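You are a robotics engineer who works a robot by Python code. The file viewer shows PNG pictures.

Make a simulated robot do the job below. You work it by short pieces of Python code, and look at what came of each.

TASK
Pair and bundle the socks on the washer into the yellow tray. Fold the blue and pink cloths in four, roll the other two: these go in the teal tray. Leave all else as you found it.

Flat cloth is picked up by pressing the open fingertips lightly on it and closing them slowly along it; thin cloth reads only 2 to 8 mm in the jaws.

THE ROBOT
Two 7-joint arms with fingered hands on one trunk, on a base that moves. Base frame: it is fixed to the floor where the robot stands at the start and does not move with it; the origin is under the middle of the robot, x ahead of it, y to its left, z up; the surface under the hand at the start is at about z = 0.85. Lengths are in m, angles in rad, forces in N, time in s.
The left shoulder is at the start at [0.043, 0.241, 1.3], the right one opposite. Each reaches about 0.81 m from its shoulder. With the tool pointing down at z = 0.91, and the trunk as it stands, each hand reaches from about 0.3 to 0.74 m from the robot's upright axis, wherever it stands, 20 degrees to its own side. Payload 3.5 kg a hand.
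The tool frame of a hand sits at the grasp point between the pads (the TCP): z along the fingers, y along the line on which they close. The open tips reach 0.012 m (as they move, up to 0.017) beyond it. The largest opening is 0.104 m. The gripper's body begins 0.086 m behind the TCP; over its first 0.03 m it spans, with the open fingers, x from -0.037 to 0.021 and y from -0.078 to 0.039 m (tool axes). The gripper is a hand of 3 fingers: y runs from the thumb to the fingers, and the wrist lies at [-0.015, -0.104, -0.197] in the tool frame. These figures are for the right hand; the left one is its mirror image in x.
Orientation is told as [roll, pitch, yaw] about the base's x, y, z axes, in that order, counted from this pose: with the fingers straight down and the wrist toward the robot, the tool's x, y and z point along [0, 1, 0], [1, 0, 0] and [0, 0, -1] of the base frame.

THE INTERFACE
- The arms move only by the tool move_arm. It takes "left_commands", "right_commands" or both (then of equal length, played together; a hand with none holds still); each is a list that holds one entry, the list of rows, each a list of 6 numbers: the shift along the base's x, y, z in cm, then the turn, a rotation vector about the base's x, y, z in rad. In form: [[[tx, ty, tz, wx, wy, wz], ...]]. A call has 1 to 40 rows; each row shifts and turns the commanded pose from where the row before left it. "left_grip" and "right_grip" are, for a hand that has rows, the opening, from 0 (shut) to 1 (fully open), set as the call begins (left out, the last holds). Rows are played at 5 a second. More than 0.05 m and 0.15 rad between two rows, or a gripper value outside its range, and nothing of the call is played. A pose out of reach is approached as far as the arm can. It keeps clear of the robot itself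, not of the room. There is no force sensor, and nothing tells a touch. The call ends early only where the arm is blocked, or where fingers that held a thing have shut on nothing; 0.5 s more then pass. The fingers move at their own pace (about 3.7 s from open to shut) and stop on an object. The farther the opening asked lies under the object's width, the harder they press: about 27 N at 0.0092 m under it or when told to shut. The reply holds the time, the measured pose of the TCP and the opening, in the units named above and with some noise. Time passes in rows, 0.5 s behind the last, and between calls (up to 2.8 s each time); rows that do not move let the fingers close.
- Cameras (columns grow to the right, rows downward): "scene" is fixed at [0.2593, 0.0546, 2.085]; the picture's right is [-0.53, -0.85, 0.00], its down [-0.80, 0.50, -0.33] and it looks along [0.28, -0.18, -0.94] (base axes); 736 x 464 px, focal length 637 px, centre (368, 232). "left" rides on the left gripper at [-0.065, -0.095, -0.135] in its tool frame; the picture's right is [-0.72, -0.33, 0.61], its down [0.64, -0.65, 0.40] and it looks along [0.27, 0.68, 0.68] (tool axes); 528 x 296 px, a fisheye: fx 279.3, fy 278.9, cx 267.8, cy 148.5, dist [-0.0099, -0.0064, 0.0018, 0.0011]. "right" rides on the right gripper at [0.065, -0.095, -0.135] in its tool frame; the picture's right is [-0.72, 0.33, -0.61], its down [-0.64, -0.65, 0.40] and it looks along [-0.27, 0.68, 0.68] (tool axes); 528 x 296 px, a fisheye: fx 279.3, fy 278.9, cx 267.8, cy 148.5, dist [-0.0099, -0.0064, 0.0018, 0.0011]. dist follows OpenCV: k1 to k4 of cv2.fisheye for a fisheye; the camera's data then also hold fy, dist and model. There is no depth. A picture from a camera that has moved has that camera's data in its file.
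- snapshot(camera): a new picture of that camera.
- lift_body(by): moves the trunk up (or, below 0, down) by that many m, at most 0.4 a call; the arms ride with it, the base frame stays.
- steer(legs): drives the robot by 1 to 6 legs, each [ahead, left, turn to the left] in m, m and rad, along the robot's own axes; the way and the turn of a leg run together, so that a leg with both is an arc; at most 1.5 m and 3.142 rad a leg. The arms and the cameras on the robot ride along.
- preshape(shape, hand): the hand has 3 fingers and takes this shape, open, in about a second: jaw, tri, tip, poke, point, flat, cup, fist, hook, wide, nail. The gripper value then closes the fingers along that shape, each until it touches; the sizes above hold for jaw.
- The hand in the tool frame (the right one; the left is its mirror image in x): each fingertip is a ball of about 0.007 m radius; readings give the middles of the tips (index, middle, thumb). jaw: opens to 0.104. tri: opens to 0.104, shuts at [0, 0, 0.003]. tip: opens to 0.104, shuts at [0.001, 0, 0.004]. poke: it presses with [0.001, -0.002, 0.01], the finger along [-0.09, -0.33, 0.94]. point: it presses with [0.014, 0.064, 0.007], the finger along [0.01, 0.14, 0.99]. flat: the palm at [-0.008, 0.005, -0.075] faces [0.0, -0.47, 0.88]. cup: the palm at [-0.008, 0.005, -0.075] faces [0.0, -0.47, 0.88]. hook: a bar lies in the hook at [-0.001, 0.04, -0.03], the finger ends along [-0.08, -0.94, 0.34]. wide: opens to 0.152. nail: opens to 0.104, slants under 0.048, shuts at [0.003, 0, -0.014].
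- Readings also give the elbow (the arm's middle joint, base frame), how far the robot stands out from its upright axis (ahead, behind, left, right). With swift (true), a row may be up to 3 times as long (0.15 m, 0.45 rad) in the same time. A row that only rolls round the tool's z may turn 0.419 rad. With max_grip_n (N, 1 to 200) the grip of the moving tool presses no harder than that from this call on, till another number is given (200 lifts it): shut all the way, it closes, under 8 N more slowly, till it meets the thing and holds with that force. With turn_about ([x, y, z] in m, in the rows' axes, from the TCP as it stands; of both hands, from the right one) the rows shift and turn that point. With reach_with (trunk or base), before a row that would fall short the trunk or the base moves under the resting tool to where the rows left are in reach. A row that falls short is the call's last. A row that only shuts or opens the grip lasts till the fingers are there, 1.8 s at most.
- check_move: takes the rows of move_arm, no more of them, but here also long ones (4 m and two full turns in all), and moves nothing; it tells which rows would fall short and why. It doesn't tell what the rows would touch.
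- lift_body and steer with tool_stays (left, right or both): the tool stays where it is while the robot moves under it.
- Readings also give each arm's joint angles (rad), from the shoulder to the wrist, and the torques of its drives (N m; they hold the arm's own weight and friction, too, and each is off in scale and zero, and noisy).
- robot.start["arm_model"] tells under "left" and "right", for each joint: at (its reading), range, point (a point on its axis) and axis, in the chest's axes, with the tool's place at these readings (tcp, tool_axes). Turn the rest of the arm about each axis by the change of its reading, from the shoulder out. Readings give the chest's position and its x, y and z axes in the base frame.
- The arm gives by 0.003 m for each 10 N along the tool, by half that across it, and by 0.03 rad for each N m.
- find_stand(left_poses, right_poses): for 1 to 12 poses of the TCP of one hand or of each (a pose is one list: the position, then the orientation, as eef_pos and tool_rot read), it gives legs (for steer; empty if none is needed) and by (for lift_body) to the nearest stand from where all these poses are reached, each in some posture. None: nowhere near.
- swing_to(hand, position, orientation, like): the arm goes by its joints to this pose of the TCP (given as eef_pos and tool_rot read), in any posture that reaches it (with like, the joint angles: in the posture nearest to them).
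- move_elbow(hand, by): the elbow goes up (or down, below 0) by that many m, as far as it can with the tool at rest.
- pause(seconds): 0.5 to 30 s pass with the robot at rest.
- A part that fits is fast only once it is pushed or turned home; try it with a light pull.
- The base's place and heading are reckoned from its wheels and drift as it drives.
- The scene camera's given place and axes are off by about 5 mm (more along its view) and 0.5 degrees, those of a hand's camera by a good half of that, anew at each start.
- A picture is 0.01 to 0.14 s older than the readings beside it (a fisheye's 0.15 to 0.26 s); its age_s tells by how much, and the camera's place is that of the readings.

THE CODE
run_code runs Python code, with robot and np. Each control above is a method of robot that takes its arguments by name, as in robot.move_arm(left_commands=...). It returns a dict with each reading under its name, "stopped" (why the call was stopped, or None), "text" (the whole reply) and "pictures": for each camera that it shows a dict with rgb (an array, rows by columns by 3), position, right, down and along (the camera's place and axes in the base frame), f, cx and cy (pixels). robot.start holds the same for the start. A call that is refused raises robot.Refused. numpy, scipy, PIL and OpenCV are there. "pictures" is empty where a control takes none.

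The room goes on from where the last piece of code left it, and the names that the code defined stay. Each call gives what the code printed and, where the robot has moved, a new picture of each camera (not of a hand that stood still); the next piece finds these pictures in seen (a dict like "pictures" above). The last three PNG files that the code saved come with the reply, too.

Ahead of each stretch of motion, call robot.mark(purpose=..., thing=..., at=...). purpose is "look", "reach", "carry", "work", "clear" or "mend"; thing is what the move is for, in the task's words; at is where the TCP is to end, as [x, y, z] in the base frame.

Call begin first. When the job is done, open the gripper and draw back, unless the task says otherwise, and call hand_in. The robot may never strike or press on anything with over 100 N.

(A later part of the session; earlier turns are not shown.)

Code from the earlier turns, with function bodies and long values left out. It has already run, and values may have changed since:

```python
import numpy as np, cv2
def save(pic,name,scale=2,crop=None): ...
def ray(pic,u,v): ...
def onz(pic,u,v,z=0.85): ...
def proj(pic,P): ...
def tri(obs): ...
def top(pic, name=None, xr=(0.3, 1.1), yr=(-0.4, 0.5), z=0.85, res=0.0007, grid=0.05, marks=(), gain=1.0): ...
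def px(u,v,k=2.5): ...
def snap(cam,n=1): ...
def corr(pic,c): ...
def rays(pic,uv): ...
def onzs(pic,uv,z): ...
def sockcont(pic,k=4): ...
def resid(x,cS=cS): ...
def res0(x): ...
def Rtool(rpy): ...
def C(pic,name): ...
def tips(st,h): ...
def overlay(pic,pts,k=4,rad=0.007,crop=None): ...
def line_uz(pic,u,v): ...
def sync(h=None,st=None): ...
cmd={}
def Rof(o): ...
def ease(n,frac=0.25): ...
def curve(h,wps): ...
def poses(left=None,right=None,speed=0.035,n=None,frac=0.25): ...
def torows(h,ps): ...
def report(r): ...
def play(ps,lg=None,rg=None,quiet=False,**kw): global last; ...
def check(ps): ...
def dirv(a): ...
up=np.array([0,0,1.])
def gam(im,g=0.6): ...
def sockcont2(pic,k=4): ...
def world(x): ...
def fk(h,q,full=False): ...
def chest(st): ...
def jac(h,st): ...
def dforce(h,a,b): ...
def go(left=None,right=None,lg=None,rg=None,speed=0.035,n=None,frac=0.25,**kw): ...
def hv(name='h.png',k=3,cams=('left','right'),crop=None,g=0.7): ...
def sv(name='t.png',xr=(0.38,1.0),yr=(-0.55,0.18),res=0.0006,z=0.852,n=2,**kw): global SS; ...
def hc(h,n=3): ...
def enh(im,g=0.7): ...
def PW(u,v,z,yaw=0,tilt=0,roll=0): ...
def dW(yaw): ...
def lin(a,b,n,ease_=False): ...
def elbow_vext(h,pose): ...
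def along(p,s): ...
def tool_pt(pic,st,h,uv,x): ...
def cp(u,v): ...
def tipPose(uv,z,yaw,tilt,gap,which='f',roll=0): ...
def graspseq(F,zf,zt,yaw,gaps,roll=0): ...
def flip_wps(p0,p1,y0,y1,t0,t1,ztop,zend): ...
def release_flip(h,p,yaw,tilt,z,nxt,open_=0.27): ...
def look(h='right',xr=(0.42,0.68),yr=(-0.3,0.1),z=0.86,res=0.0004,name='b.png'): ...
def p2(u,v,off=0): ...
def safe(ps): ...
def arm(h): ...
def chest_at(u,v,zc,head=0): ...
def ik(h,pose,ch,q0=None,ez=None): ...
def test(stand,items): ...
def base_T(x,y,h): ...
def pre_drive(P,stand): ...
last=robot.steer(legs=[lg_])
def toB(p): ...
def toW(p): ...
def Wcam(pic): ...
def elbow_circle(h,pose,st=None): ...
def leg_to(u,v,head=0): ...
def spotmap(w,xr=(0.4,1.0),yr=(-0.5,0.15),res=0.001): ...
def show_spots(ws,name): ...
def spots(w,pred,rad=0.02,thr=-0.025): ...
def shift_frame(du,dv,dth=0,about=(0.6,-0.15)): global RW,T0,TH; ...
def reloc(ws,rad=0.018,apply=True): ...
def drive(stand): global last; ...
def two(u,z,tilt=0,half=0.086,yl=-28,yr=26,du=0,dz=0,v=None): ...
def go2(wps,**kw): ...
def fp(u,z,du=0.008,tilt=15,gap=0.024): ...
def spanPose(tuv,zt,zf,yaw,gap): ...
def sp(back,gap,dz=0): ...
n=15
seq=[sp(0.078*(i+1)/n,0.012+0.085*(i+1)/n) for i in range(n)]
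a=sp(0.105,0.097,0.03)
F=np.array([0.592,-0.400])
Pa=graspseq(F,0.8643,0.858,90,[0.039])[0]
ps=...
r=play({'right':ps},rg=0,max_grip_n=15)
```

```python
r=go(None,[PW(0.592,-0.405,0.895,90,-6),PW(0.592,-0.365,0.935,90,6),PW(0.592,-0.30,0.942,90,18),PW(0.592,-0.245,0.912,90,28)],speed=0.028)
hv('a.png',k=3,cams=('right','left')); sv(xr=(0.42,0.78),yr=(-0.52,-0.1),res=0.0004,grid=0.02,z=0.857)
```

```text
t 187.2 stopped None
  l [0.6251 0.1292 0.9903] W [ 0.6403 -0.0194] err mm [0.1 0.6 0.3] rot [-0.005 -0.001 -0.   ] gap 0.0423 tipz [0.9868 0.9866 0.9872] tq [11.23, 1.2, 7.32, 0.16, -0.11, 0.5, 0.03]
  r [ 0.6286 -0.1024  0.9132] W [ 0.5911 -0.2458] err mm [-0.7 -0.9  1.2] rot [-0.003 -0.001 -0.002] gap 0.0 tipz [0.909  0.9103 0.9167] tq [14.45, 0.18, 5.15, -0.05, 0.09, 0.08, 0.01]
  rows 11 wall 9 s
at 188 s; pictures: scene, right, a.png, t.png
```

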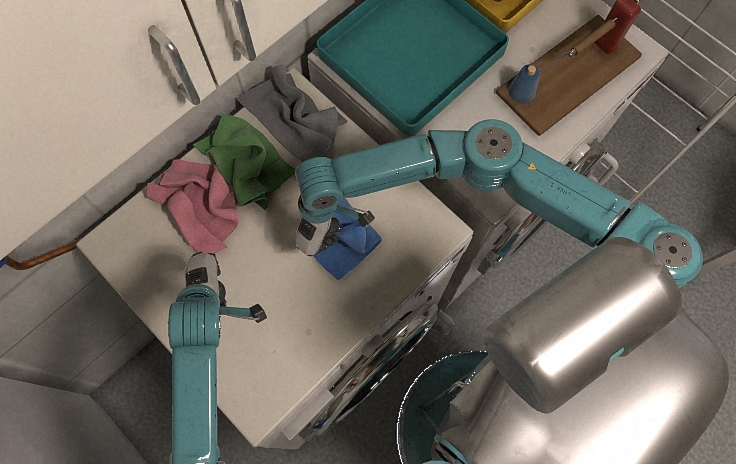

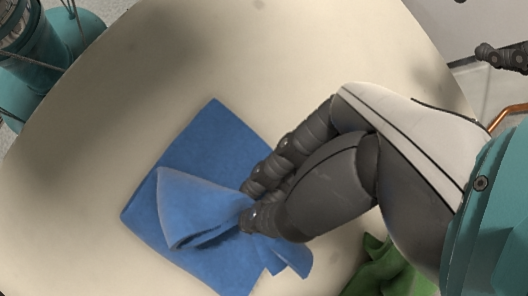

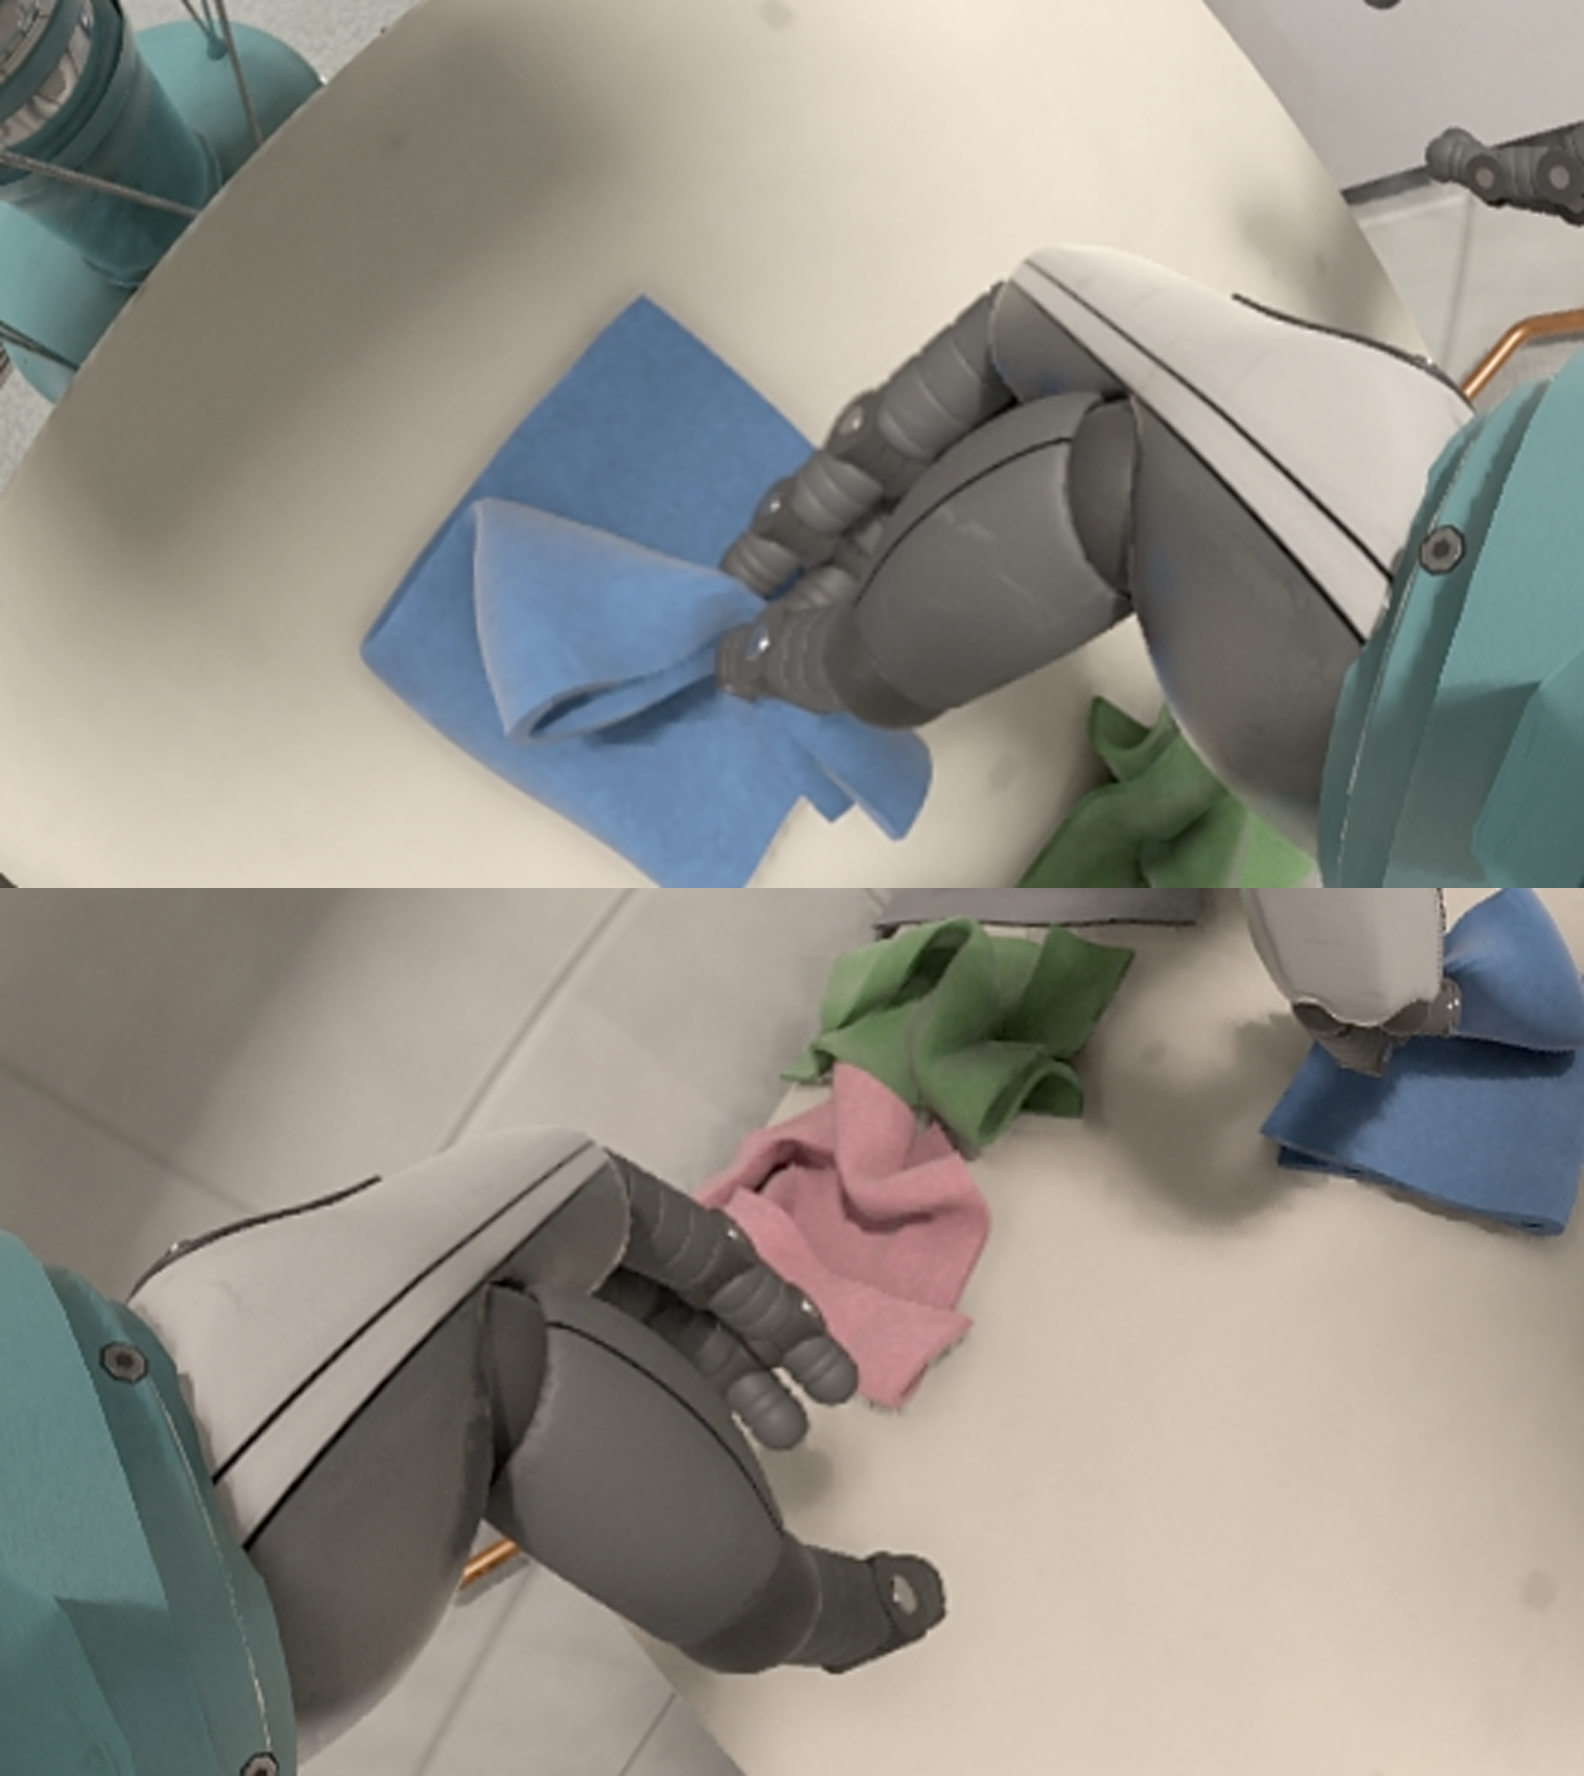

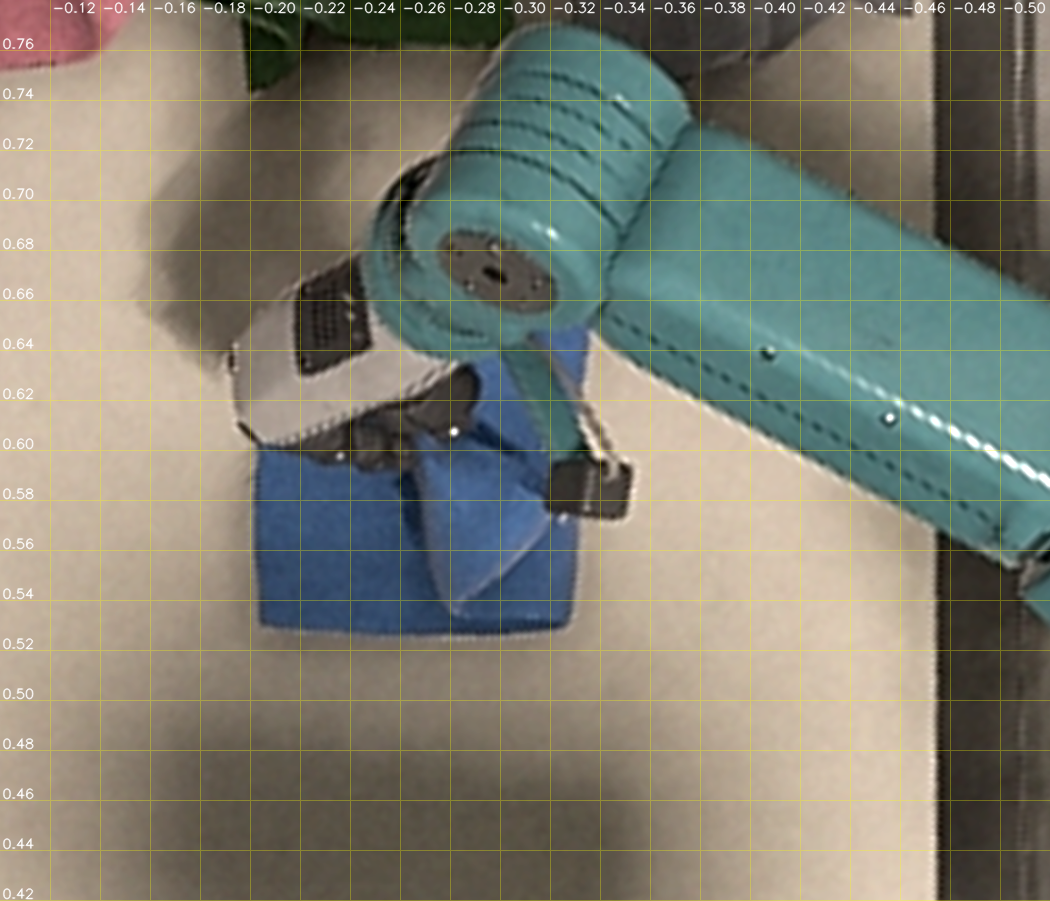

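```python
r=go(None,[PW(0.592,-0.226,0.887,90,36)],speed=0.015,quiet=True)
ps=lin(cmd['right'],PW(0.592,-0.220,0.890,90,36),3); ps+=lin(ps[-1],PW(0.592,-0.207,0.925,90,24),3); ps+=lin(ps[-1],PW(0.592,-0.25,0.94,90,4),3)
r=play(safe({'right':ps}),rg=0.22)
hv('a.png',k=3,cams=('right','left')); sv(xr=(0.42,0.78),yr=(-0.52,-0.1),res=0.0004,grid=0.02,z=0.862)
```

```text
t 191.2 stopped None
  l [0.6247 0.13   0.99  ] W [ 0.64   -0.0185] err mm [-0.3  1.4  0. ] rot [-0.005 -0.001  0.002] gap 0.0423 tipz [0.9865 0.9863 0.9869] tq [12.27, 0.67, 7.11, 0.31, -0.13, 0.52, 0.05]
  r [ 0.6299 -0.1068  0.9404] W [ 0.5914 -0.2504] err mm [-0.5 -0.5  0.4] rot [0.001 0.002 0.001] gap 0.0241 tipz [0.935  0.9353 0.9388] tq [14.13, 0.54, 6.11, 0.73, 0.42, 0.21, 0.05]
  rows 9 wall 5 s
at 191 s; pictures: scene, right, a.png, t.png
```

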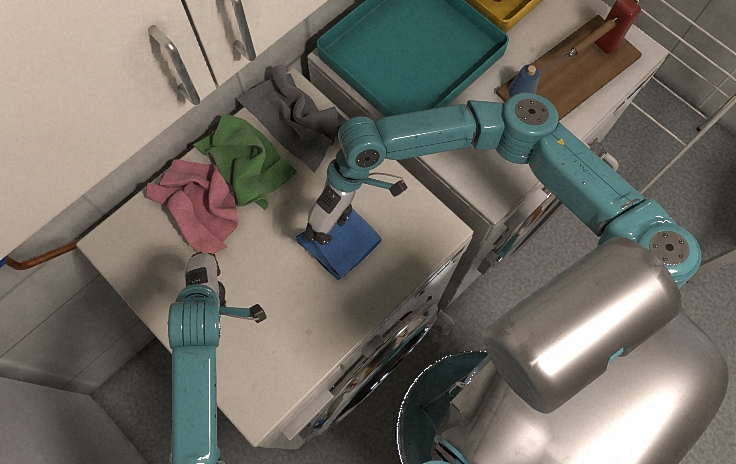

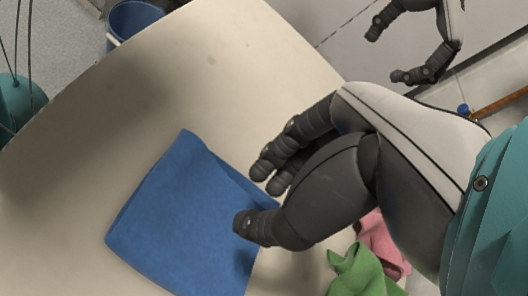

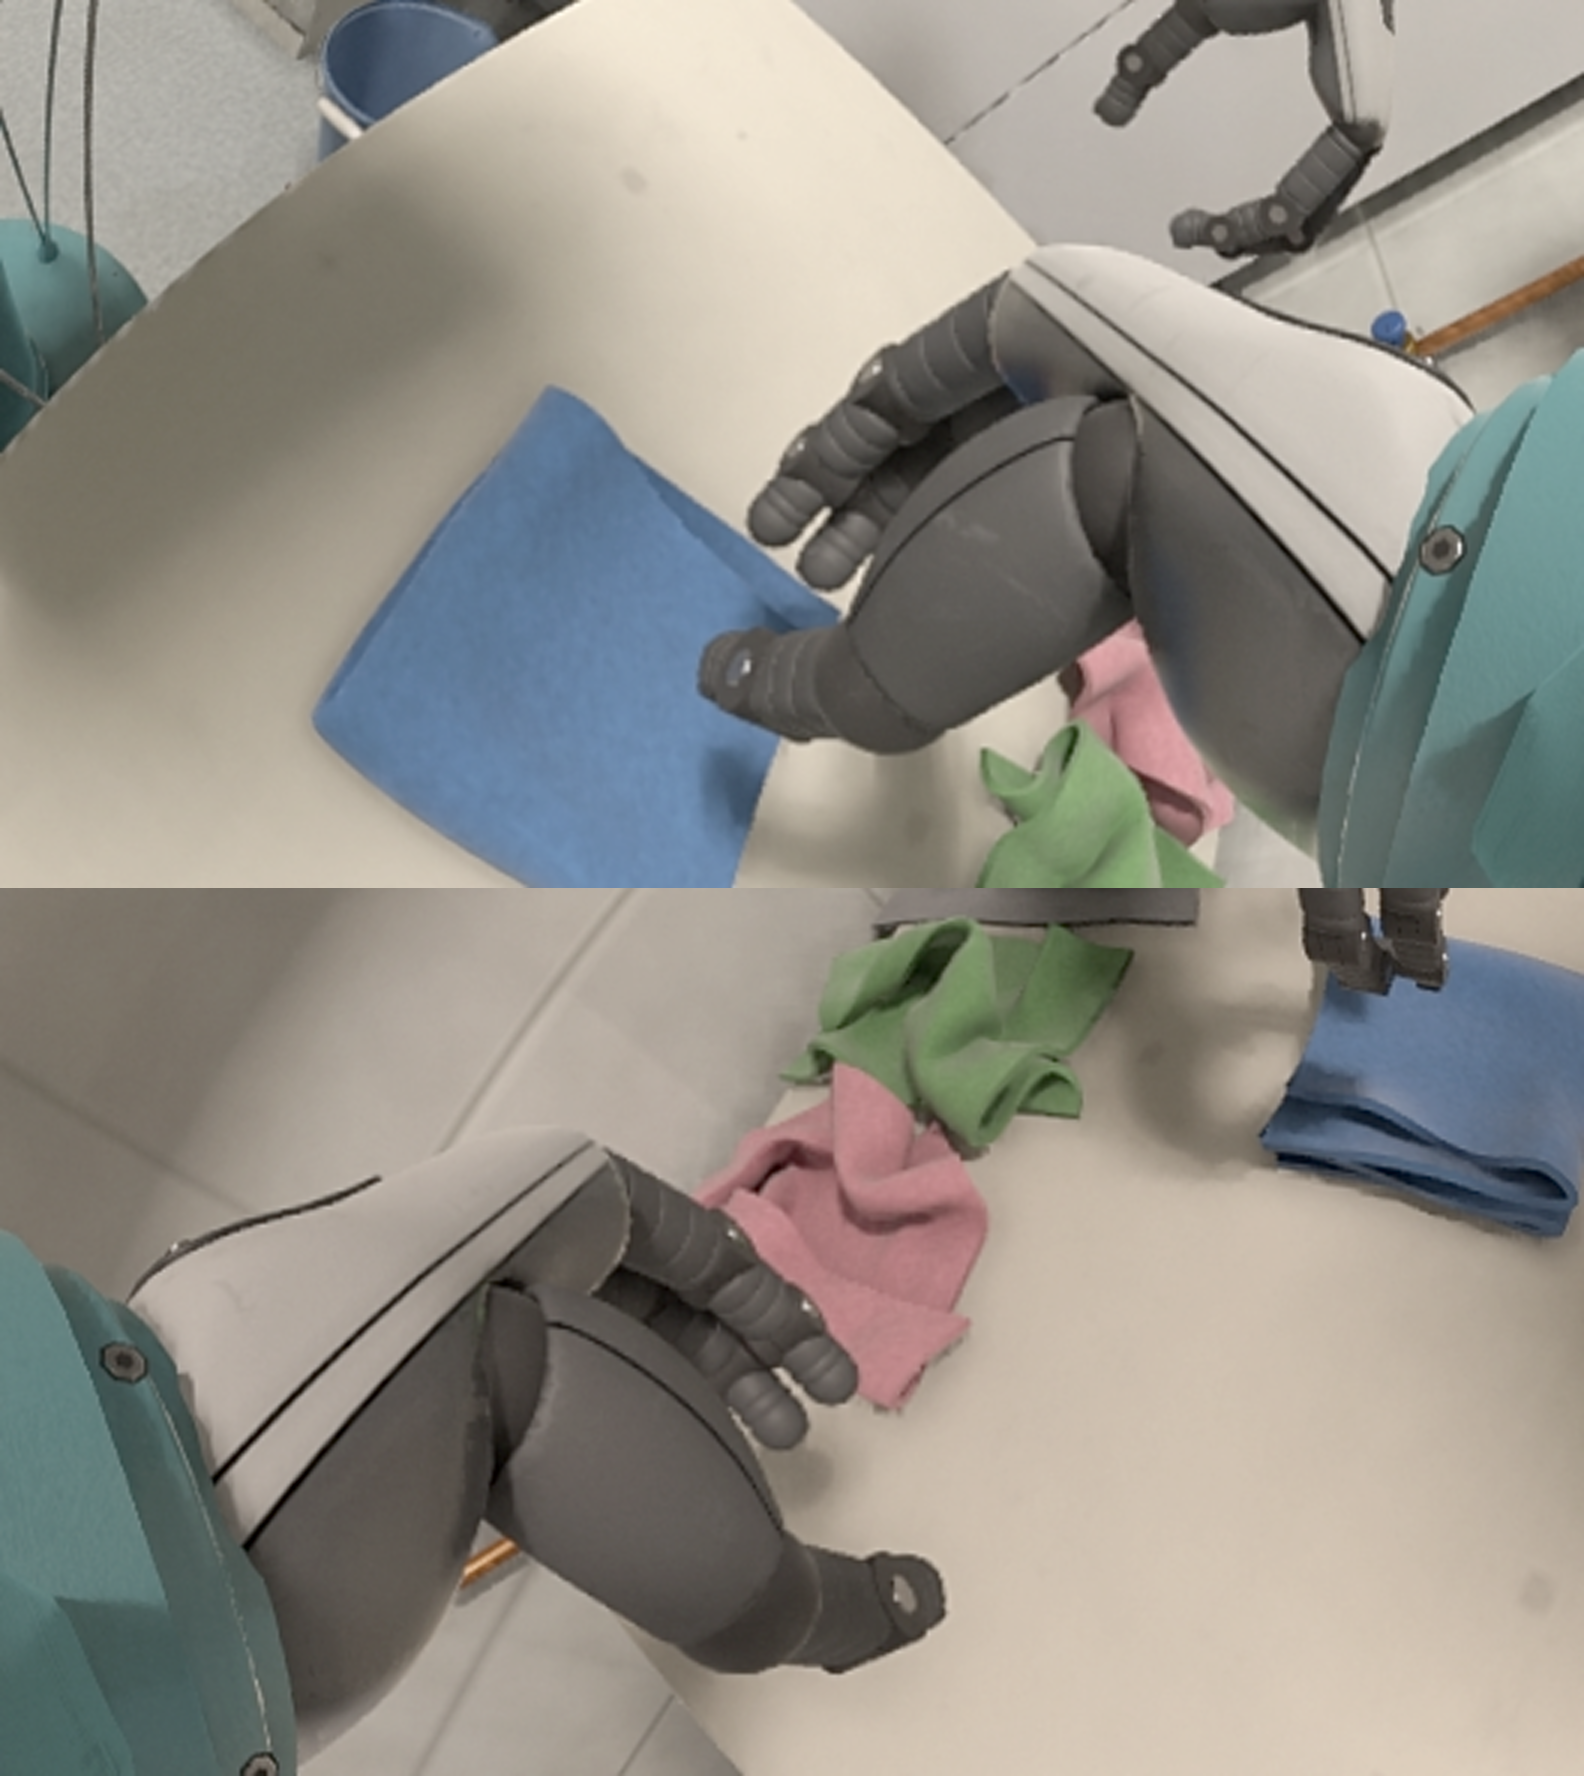

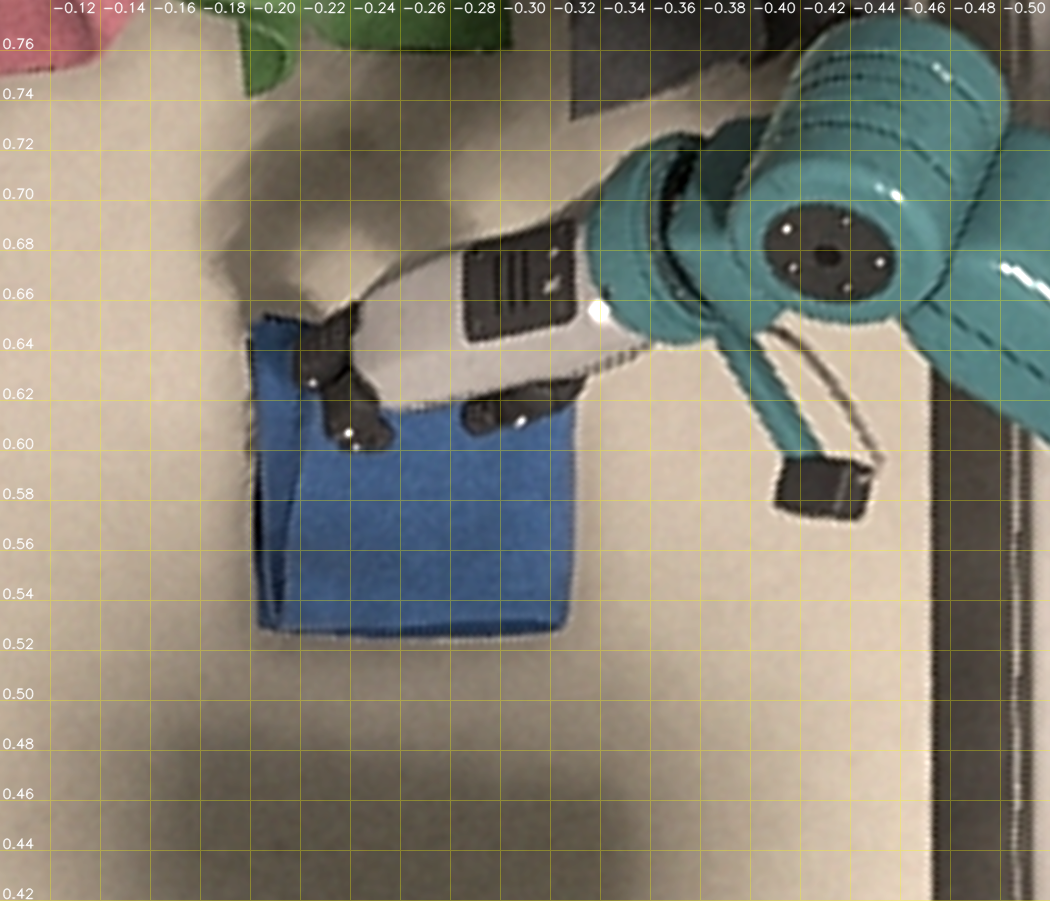

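```python
F=np.array([0.588,-0.283])
Pa=graspseq(F,0.8728,0.858,90,[0.044])[0]
robot.mark(purpose='reach',thing='folded blue cloth',at=list(map(float,Pa[0])))
r=go(None,[(Pa[0]+0.03*up,Pa[1]),Pa],rg=0.43,n=9)
ps=[tipPose(F,z_,90,t_,g_) for z_,t_,g_ in zip([0.8728]*6+[0.873,0.873],[-16,-17.5,-19,-21,-22,-22,-22,-22],[0.039,0.033,0.028,0.023,0.019,0.016,0.015,0.015])]
r=play({'right':ps},rg=0,max_grip_n=12); print(r['right_fingertips'])
hv('a.png',k=4,cams=('right',),crop=(100,60,400,296))
robot.mark(purpose='carry',thing='folded blue cloth to the teal tray',at=list(map(float,PW(0.84,-0.615,0.875)[0])))
r=go(None,[PW(0.59,-0.297,0.91,90,-24),PW(0.60,-0.30,1.0,84,-28)],speed=0.03)
hv('b.png',k=3,cams=('right','left'))
```

```text
t 193.5 stopped None
  l [0.6248 0.1294 0.9903] W [ 0.64   -0.0192] err mm [-0.2  0.8  0.3] rot [-0.005 -0.001 -0.   ] gap 0.0423 tipz [0.9868 0.9866 0.9872] tq [11.61, 0.66, 7.19, 0.24, -0.11, 0.54, 0.03]
  r [ 0.6399 -0.1687  0.8702] W [ 0.5871 -0.3129] err mm [-0.6 -1.2  1.4] rot [-0.001  0.003  0.   ] gap 0.0444 tipz [0.8736 0.8736 0.8593] tq [12.25, 0.38, 5.45, 1.59, 0.42, 0.29, 0.0]
  rows 9 wall 3 s
t 195.6 stopped None
  l [0.6246 0.1294 0.9902] W [ 0.6398 -0.0191] err mm [-0.4  0.8  0.2] rot [-0.005 -0.001 -0.   ] gap 0.0423 tipz [0.9867 0.9865 0.9871] tq [12.13, 0.9, 7.34, 0.53, -0.11, 0.5, 0.04]
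  r [ 0.6362 -0.1538  0.873 ] W [ 0.5869 -0.2976] err mm [-1.1 -0.1  2.2] rot [0.004 0.001 0.001] gap 0.0042 tipz [0.8703 0.8715 0.8626] tq [11.28, 1.96, 4.59, 1.27, 0.11, 0.05, -0.03]
  rows 8 wall 10 s
[[0.0059, 0.0037, 0.0044], [-0.0113, 0.0065, 0.0043], [-0.0003, -0.0194, 0.0033]]
t 197.4 stopped None
  l [0.6248 0.1293 0.9901] W [ 0.64   -0.0193] err mm [-0.2  0.7  0.1] rot [-0.005 -0.001 -0.   ] gap 0.0423 tipz [0.9866 0.9864 0.987 ] tq [12.08, 0.74, 7.12, 0.47, -0.14, 0.52, 0.06]
  r [ 0.6484 -0.1539  1.0013] W [ 0.5988 -0.3004] err mm [-1.1 -0.7  1.3] rot [0. 0. 0.] gap 0.0 tipz [0.999  0.9987 0.9904] tq [13.36, 0.57, 6.16, 0.99, 0.55, 0.49, 0.06]
  rows 6 wall 7 s
at 197 s; pictures: scene, right, a.png, b.png
```

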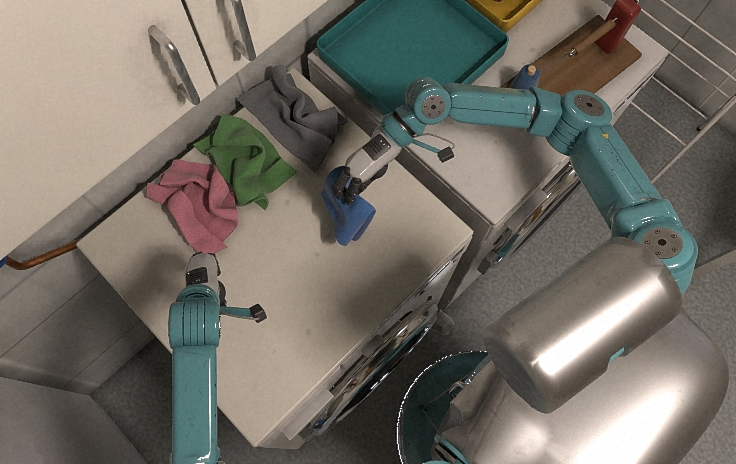

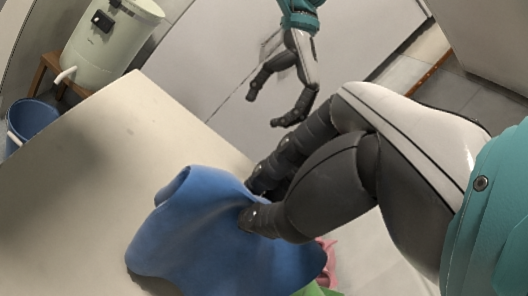

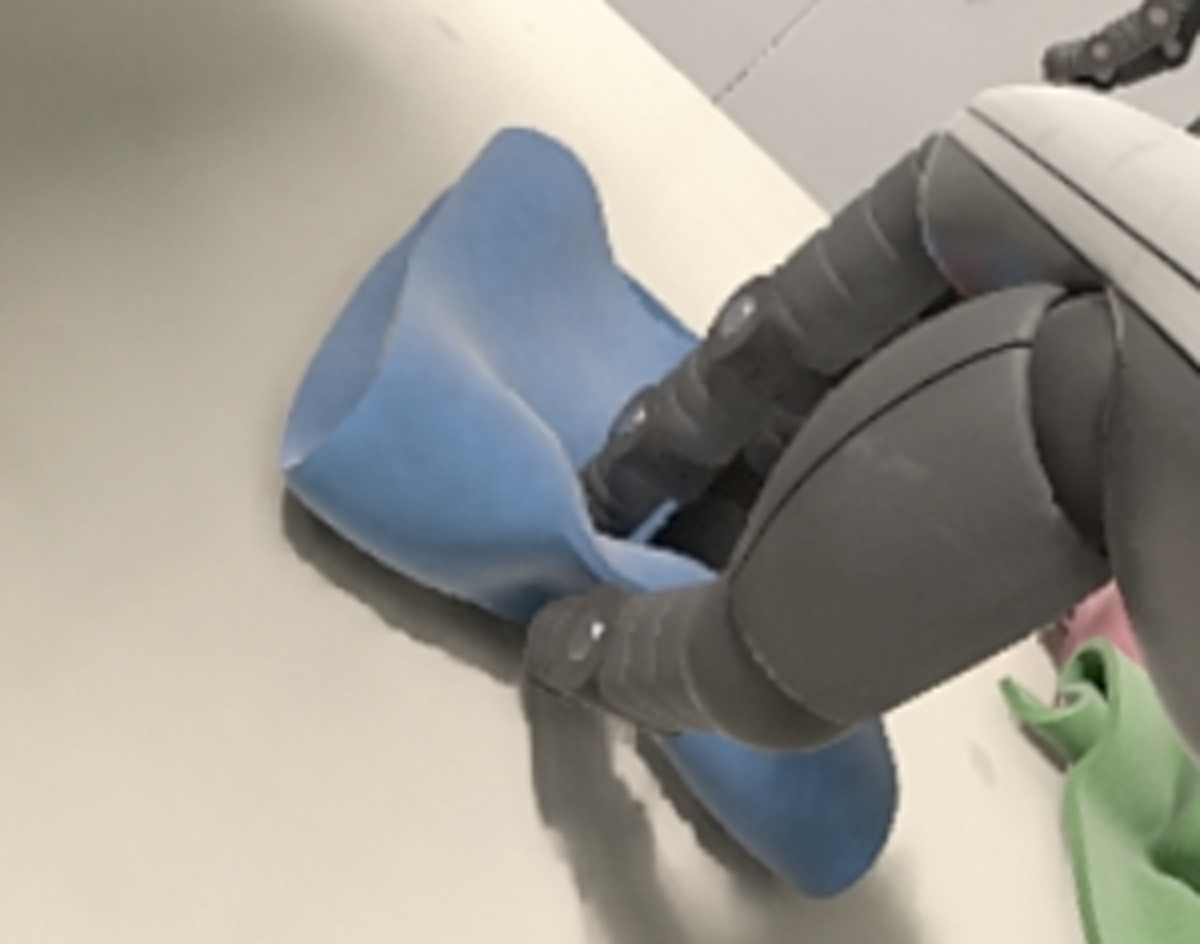

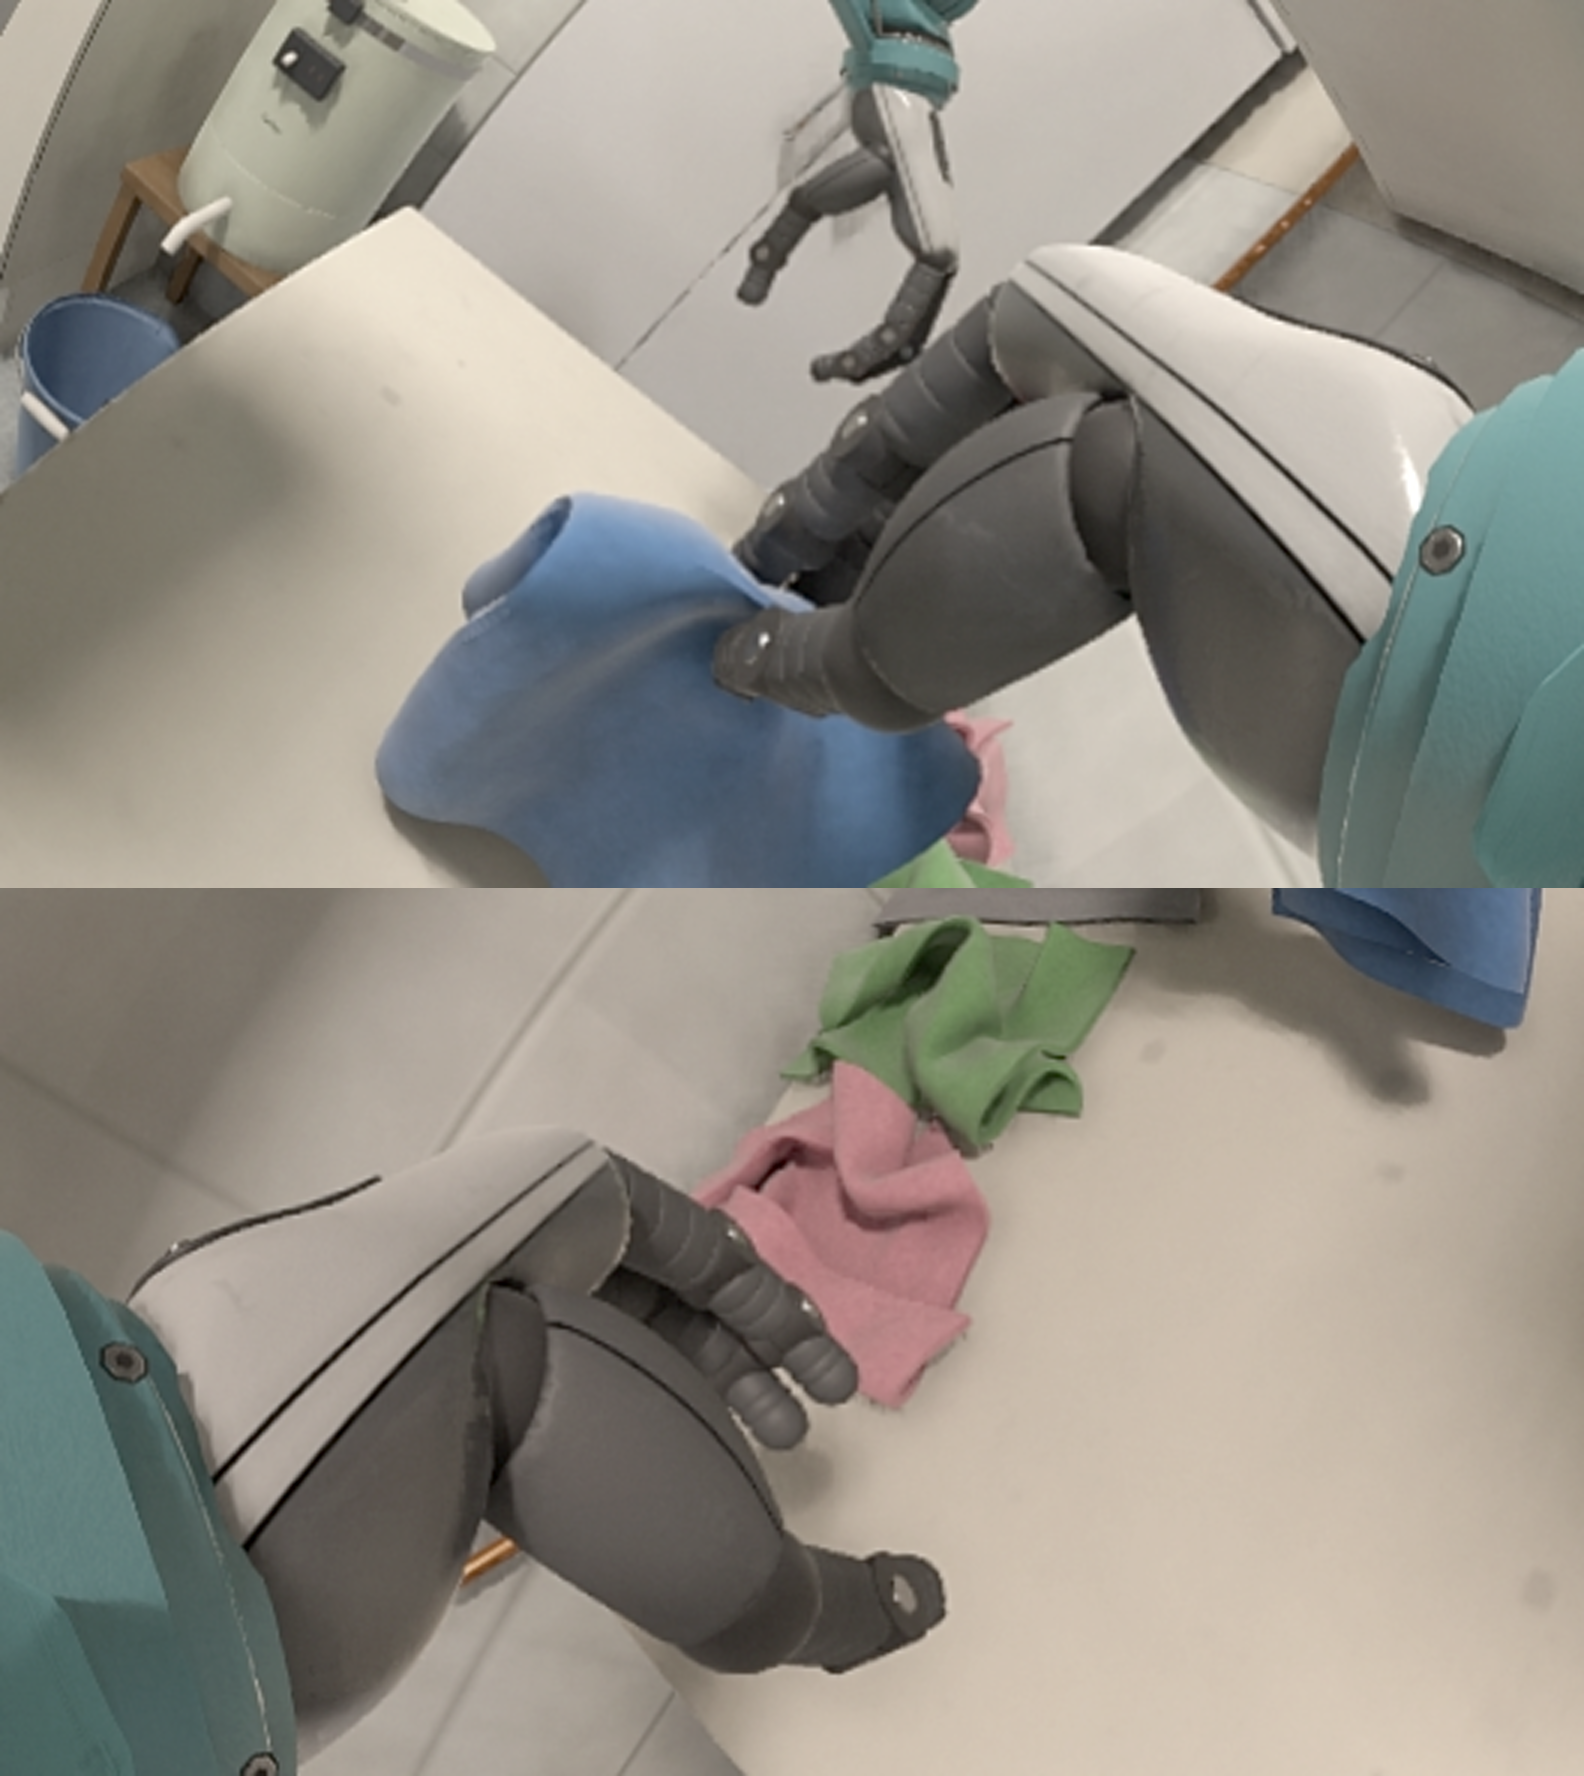

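```python
r=go(None,[PW(0.64,-0.36,1.045,66,-30),PW(0.78,-0.54,1.05,25,-33),PW(0.885,-0.617,1.02,0,-36),PW(0.895,-0.619,0.985,0,-36)],speed=0.035)
print(r['right_fingertips'])
Rw=hc('right',3); save(gam(Rw['rgb']),'a.png',3); top(Rw,'b.png',xr=(0.62,1.02),yr=(-0.9,-0.45),res=0.0005,z=0.853,marks=toW(tips(last,'right')))
sv(xr=(0.6,1.1),yr=(-0.9,-0.4),res=0.0005,z=0.9)
```

```text
t 203.9 stopped None
  l [0.6249 0.1295 0.9902] W [ 0.6401 -0.0191] err mm [-0.1  0.9  0.2] rot [-0.005 -0.001 -0.   ] gap 0.0423 tipz [0.9867 0.9865 0.9871] tq [11.82, 1.15, 7.27, 0.35, -0.11, 0.56, 0.04]
  r [ 1.0085 -0.3972  0.9863] W [ 0.8943 -0.619 ] err mm [-0.7 -0.2  1.3] rot [ 0.004 -0.003  0.001] gap 0.0 tipz [0.984  0.9853 0.9749] tq [15.53, 1.98, 4.38, 1.94, -0.03, 0.65, 0.07]
  rows 18 wall 16 s
[[0.0049, 0.0019, 0.0042], [-0.0107, 0.0058, 0.0054], [-0.0068, -0.015, 0.0031]]
at 205 s; pictures: scene, right, a.png, b.png, t.png
```

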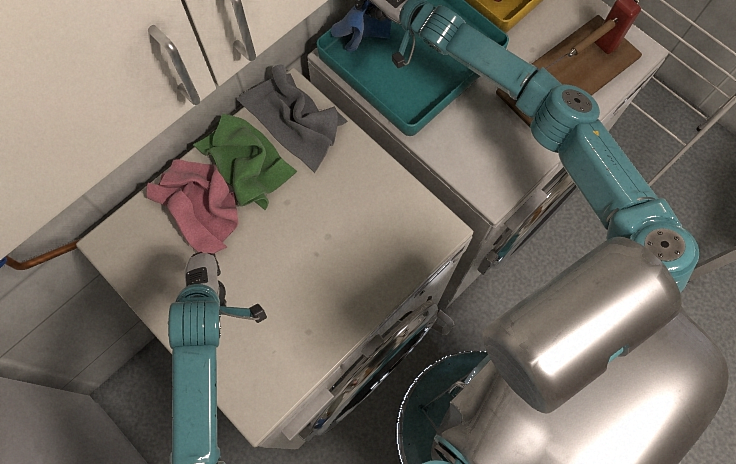

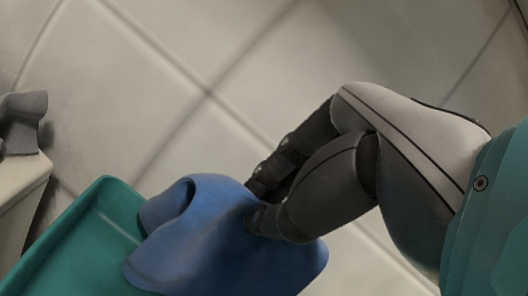

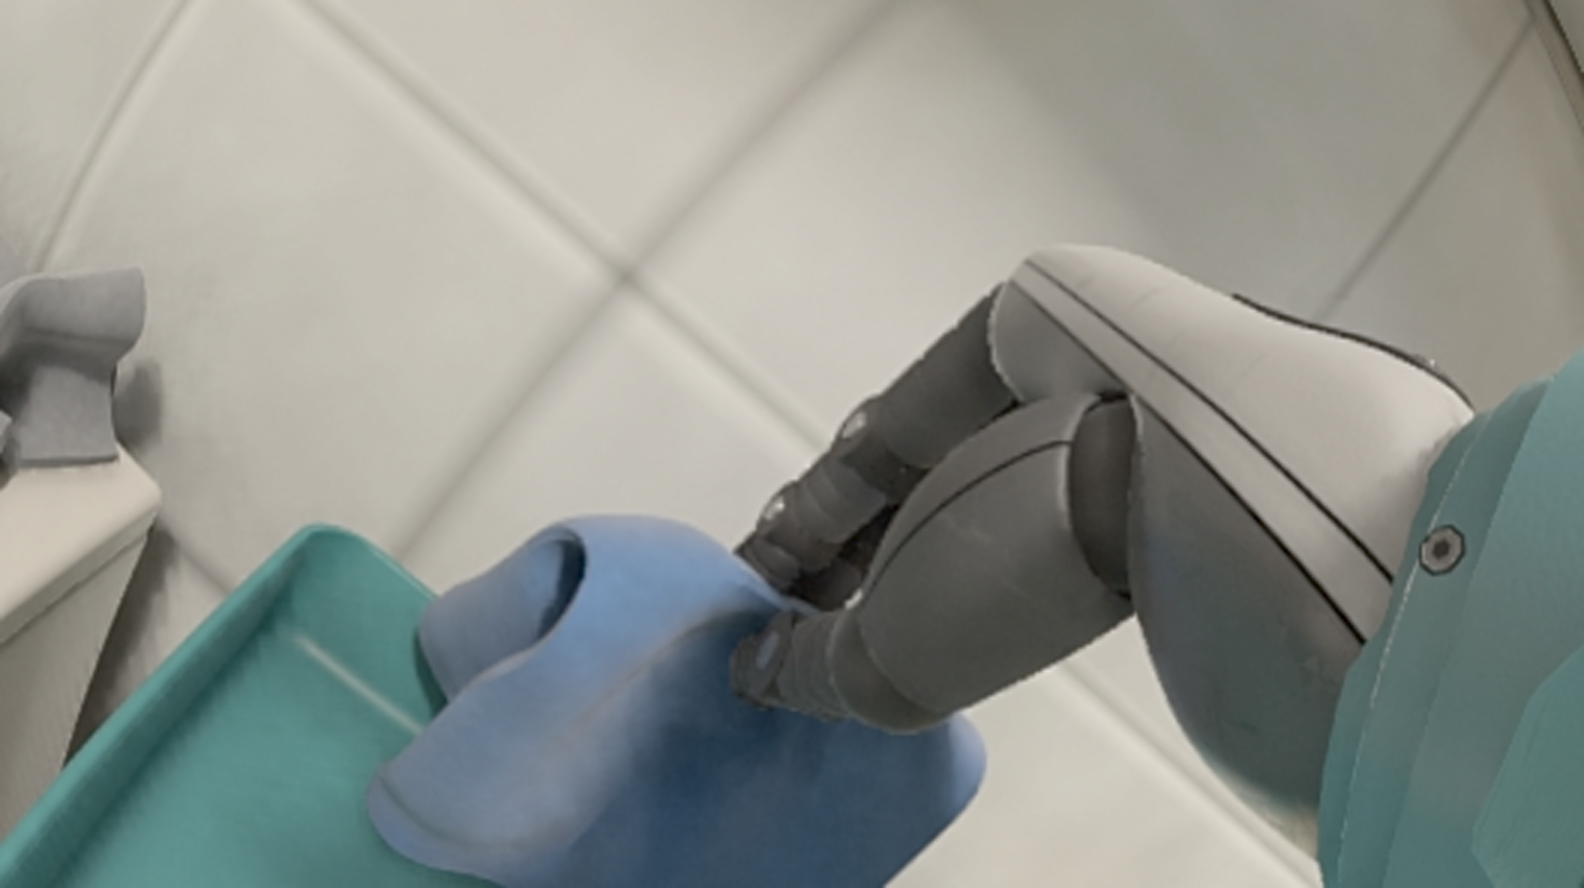

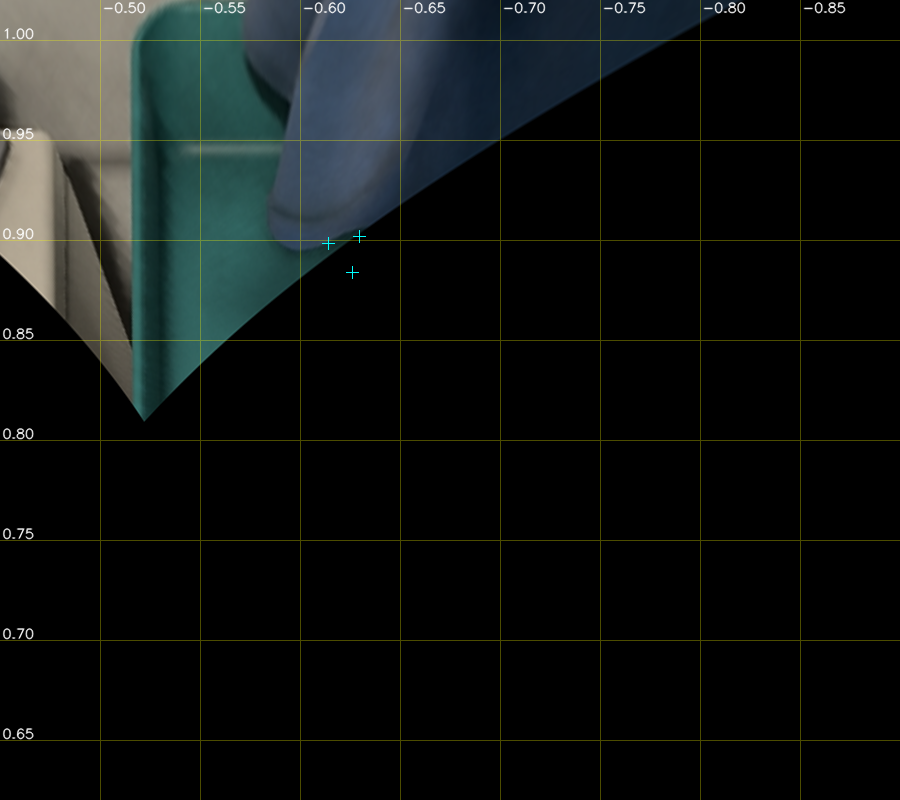

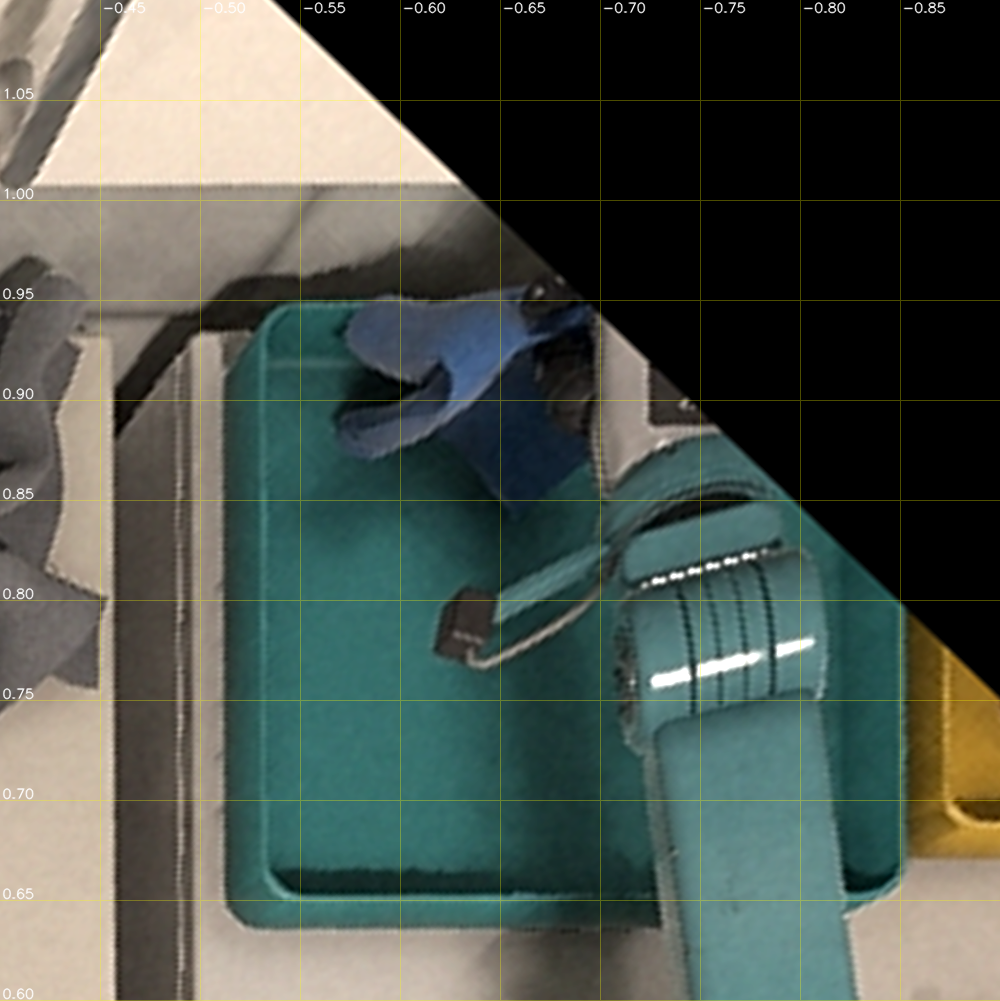

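```python
r=go(None,[PW(0.868,-0.617,0.963,0,-36),PW(0.82,-0.617,0.938,0,-33),PW(0.785,-0.617,0.905,0,-27),PW(0.772,-0.617,0.879,0,-22)],speed=0.022)
Rw=hc('right',3); save(gam(Rw['rgb']),'a.png',3)
sv(xr=(0.6,1.1),yr=(-0.9,-0.4),res=0.0005,z=0.865)
```

```text
t 208.1 stopped None
  l [0.6248 0.1294 0.9902] W [ 0.64   -0.0192] err mm [-0.2  0.8  0.2] rot [-0.005 -0.001 -0.   ] gap 0.0423 tipz [0.9867 0.9865 0.9871] tq [11.98, 1.03, 7.31, 0.34, -0.11, 0.55, 0.05]
  r [ 0.8884 -0.4235  0.8799] W [ 0.7714 -0.6174] err mm [-0.5 -0.6  0.9] rot [ 0.001  0.002 -0.003] gap 0.0 tipz [0.8761 0.8775 0.8715] tq [10.8, 4.3, 5.35, 1.77, -0.17, 0.31, 0.07]
  rows 10 wall 15 s
at 208 s; pictures: scene, right, a.png, t.png
```

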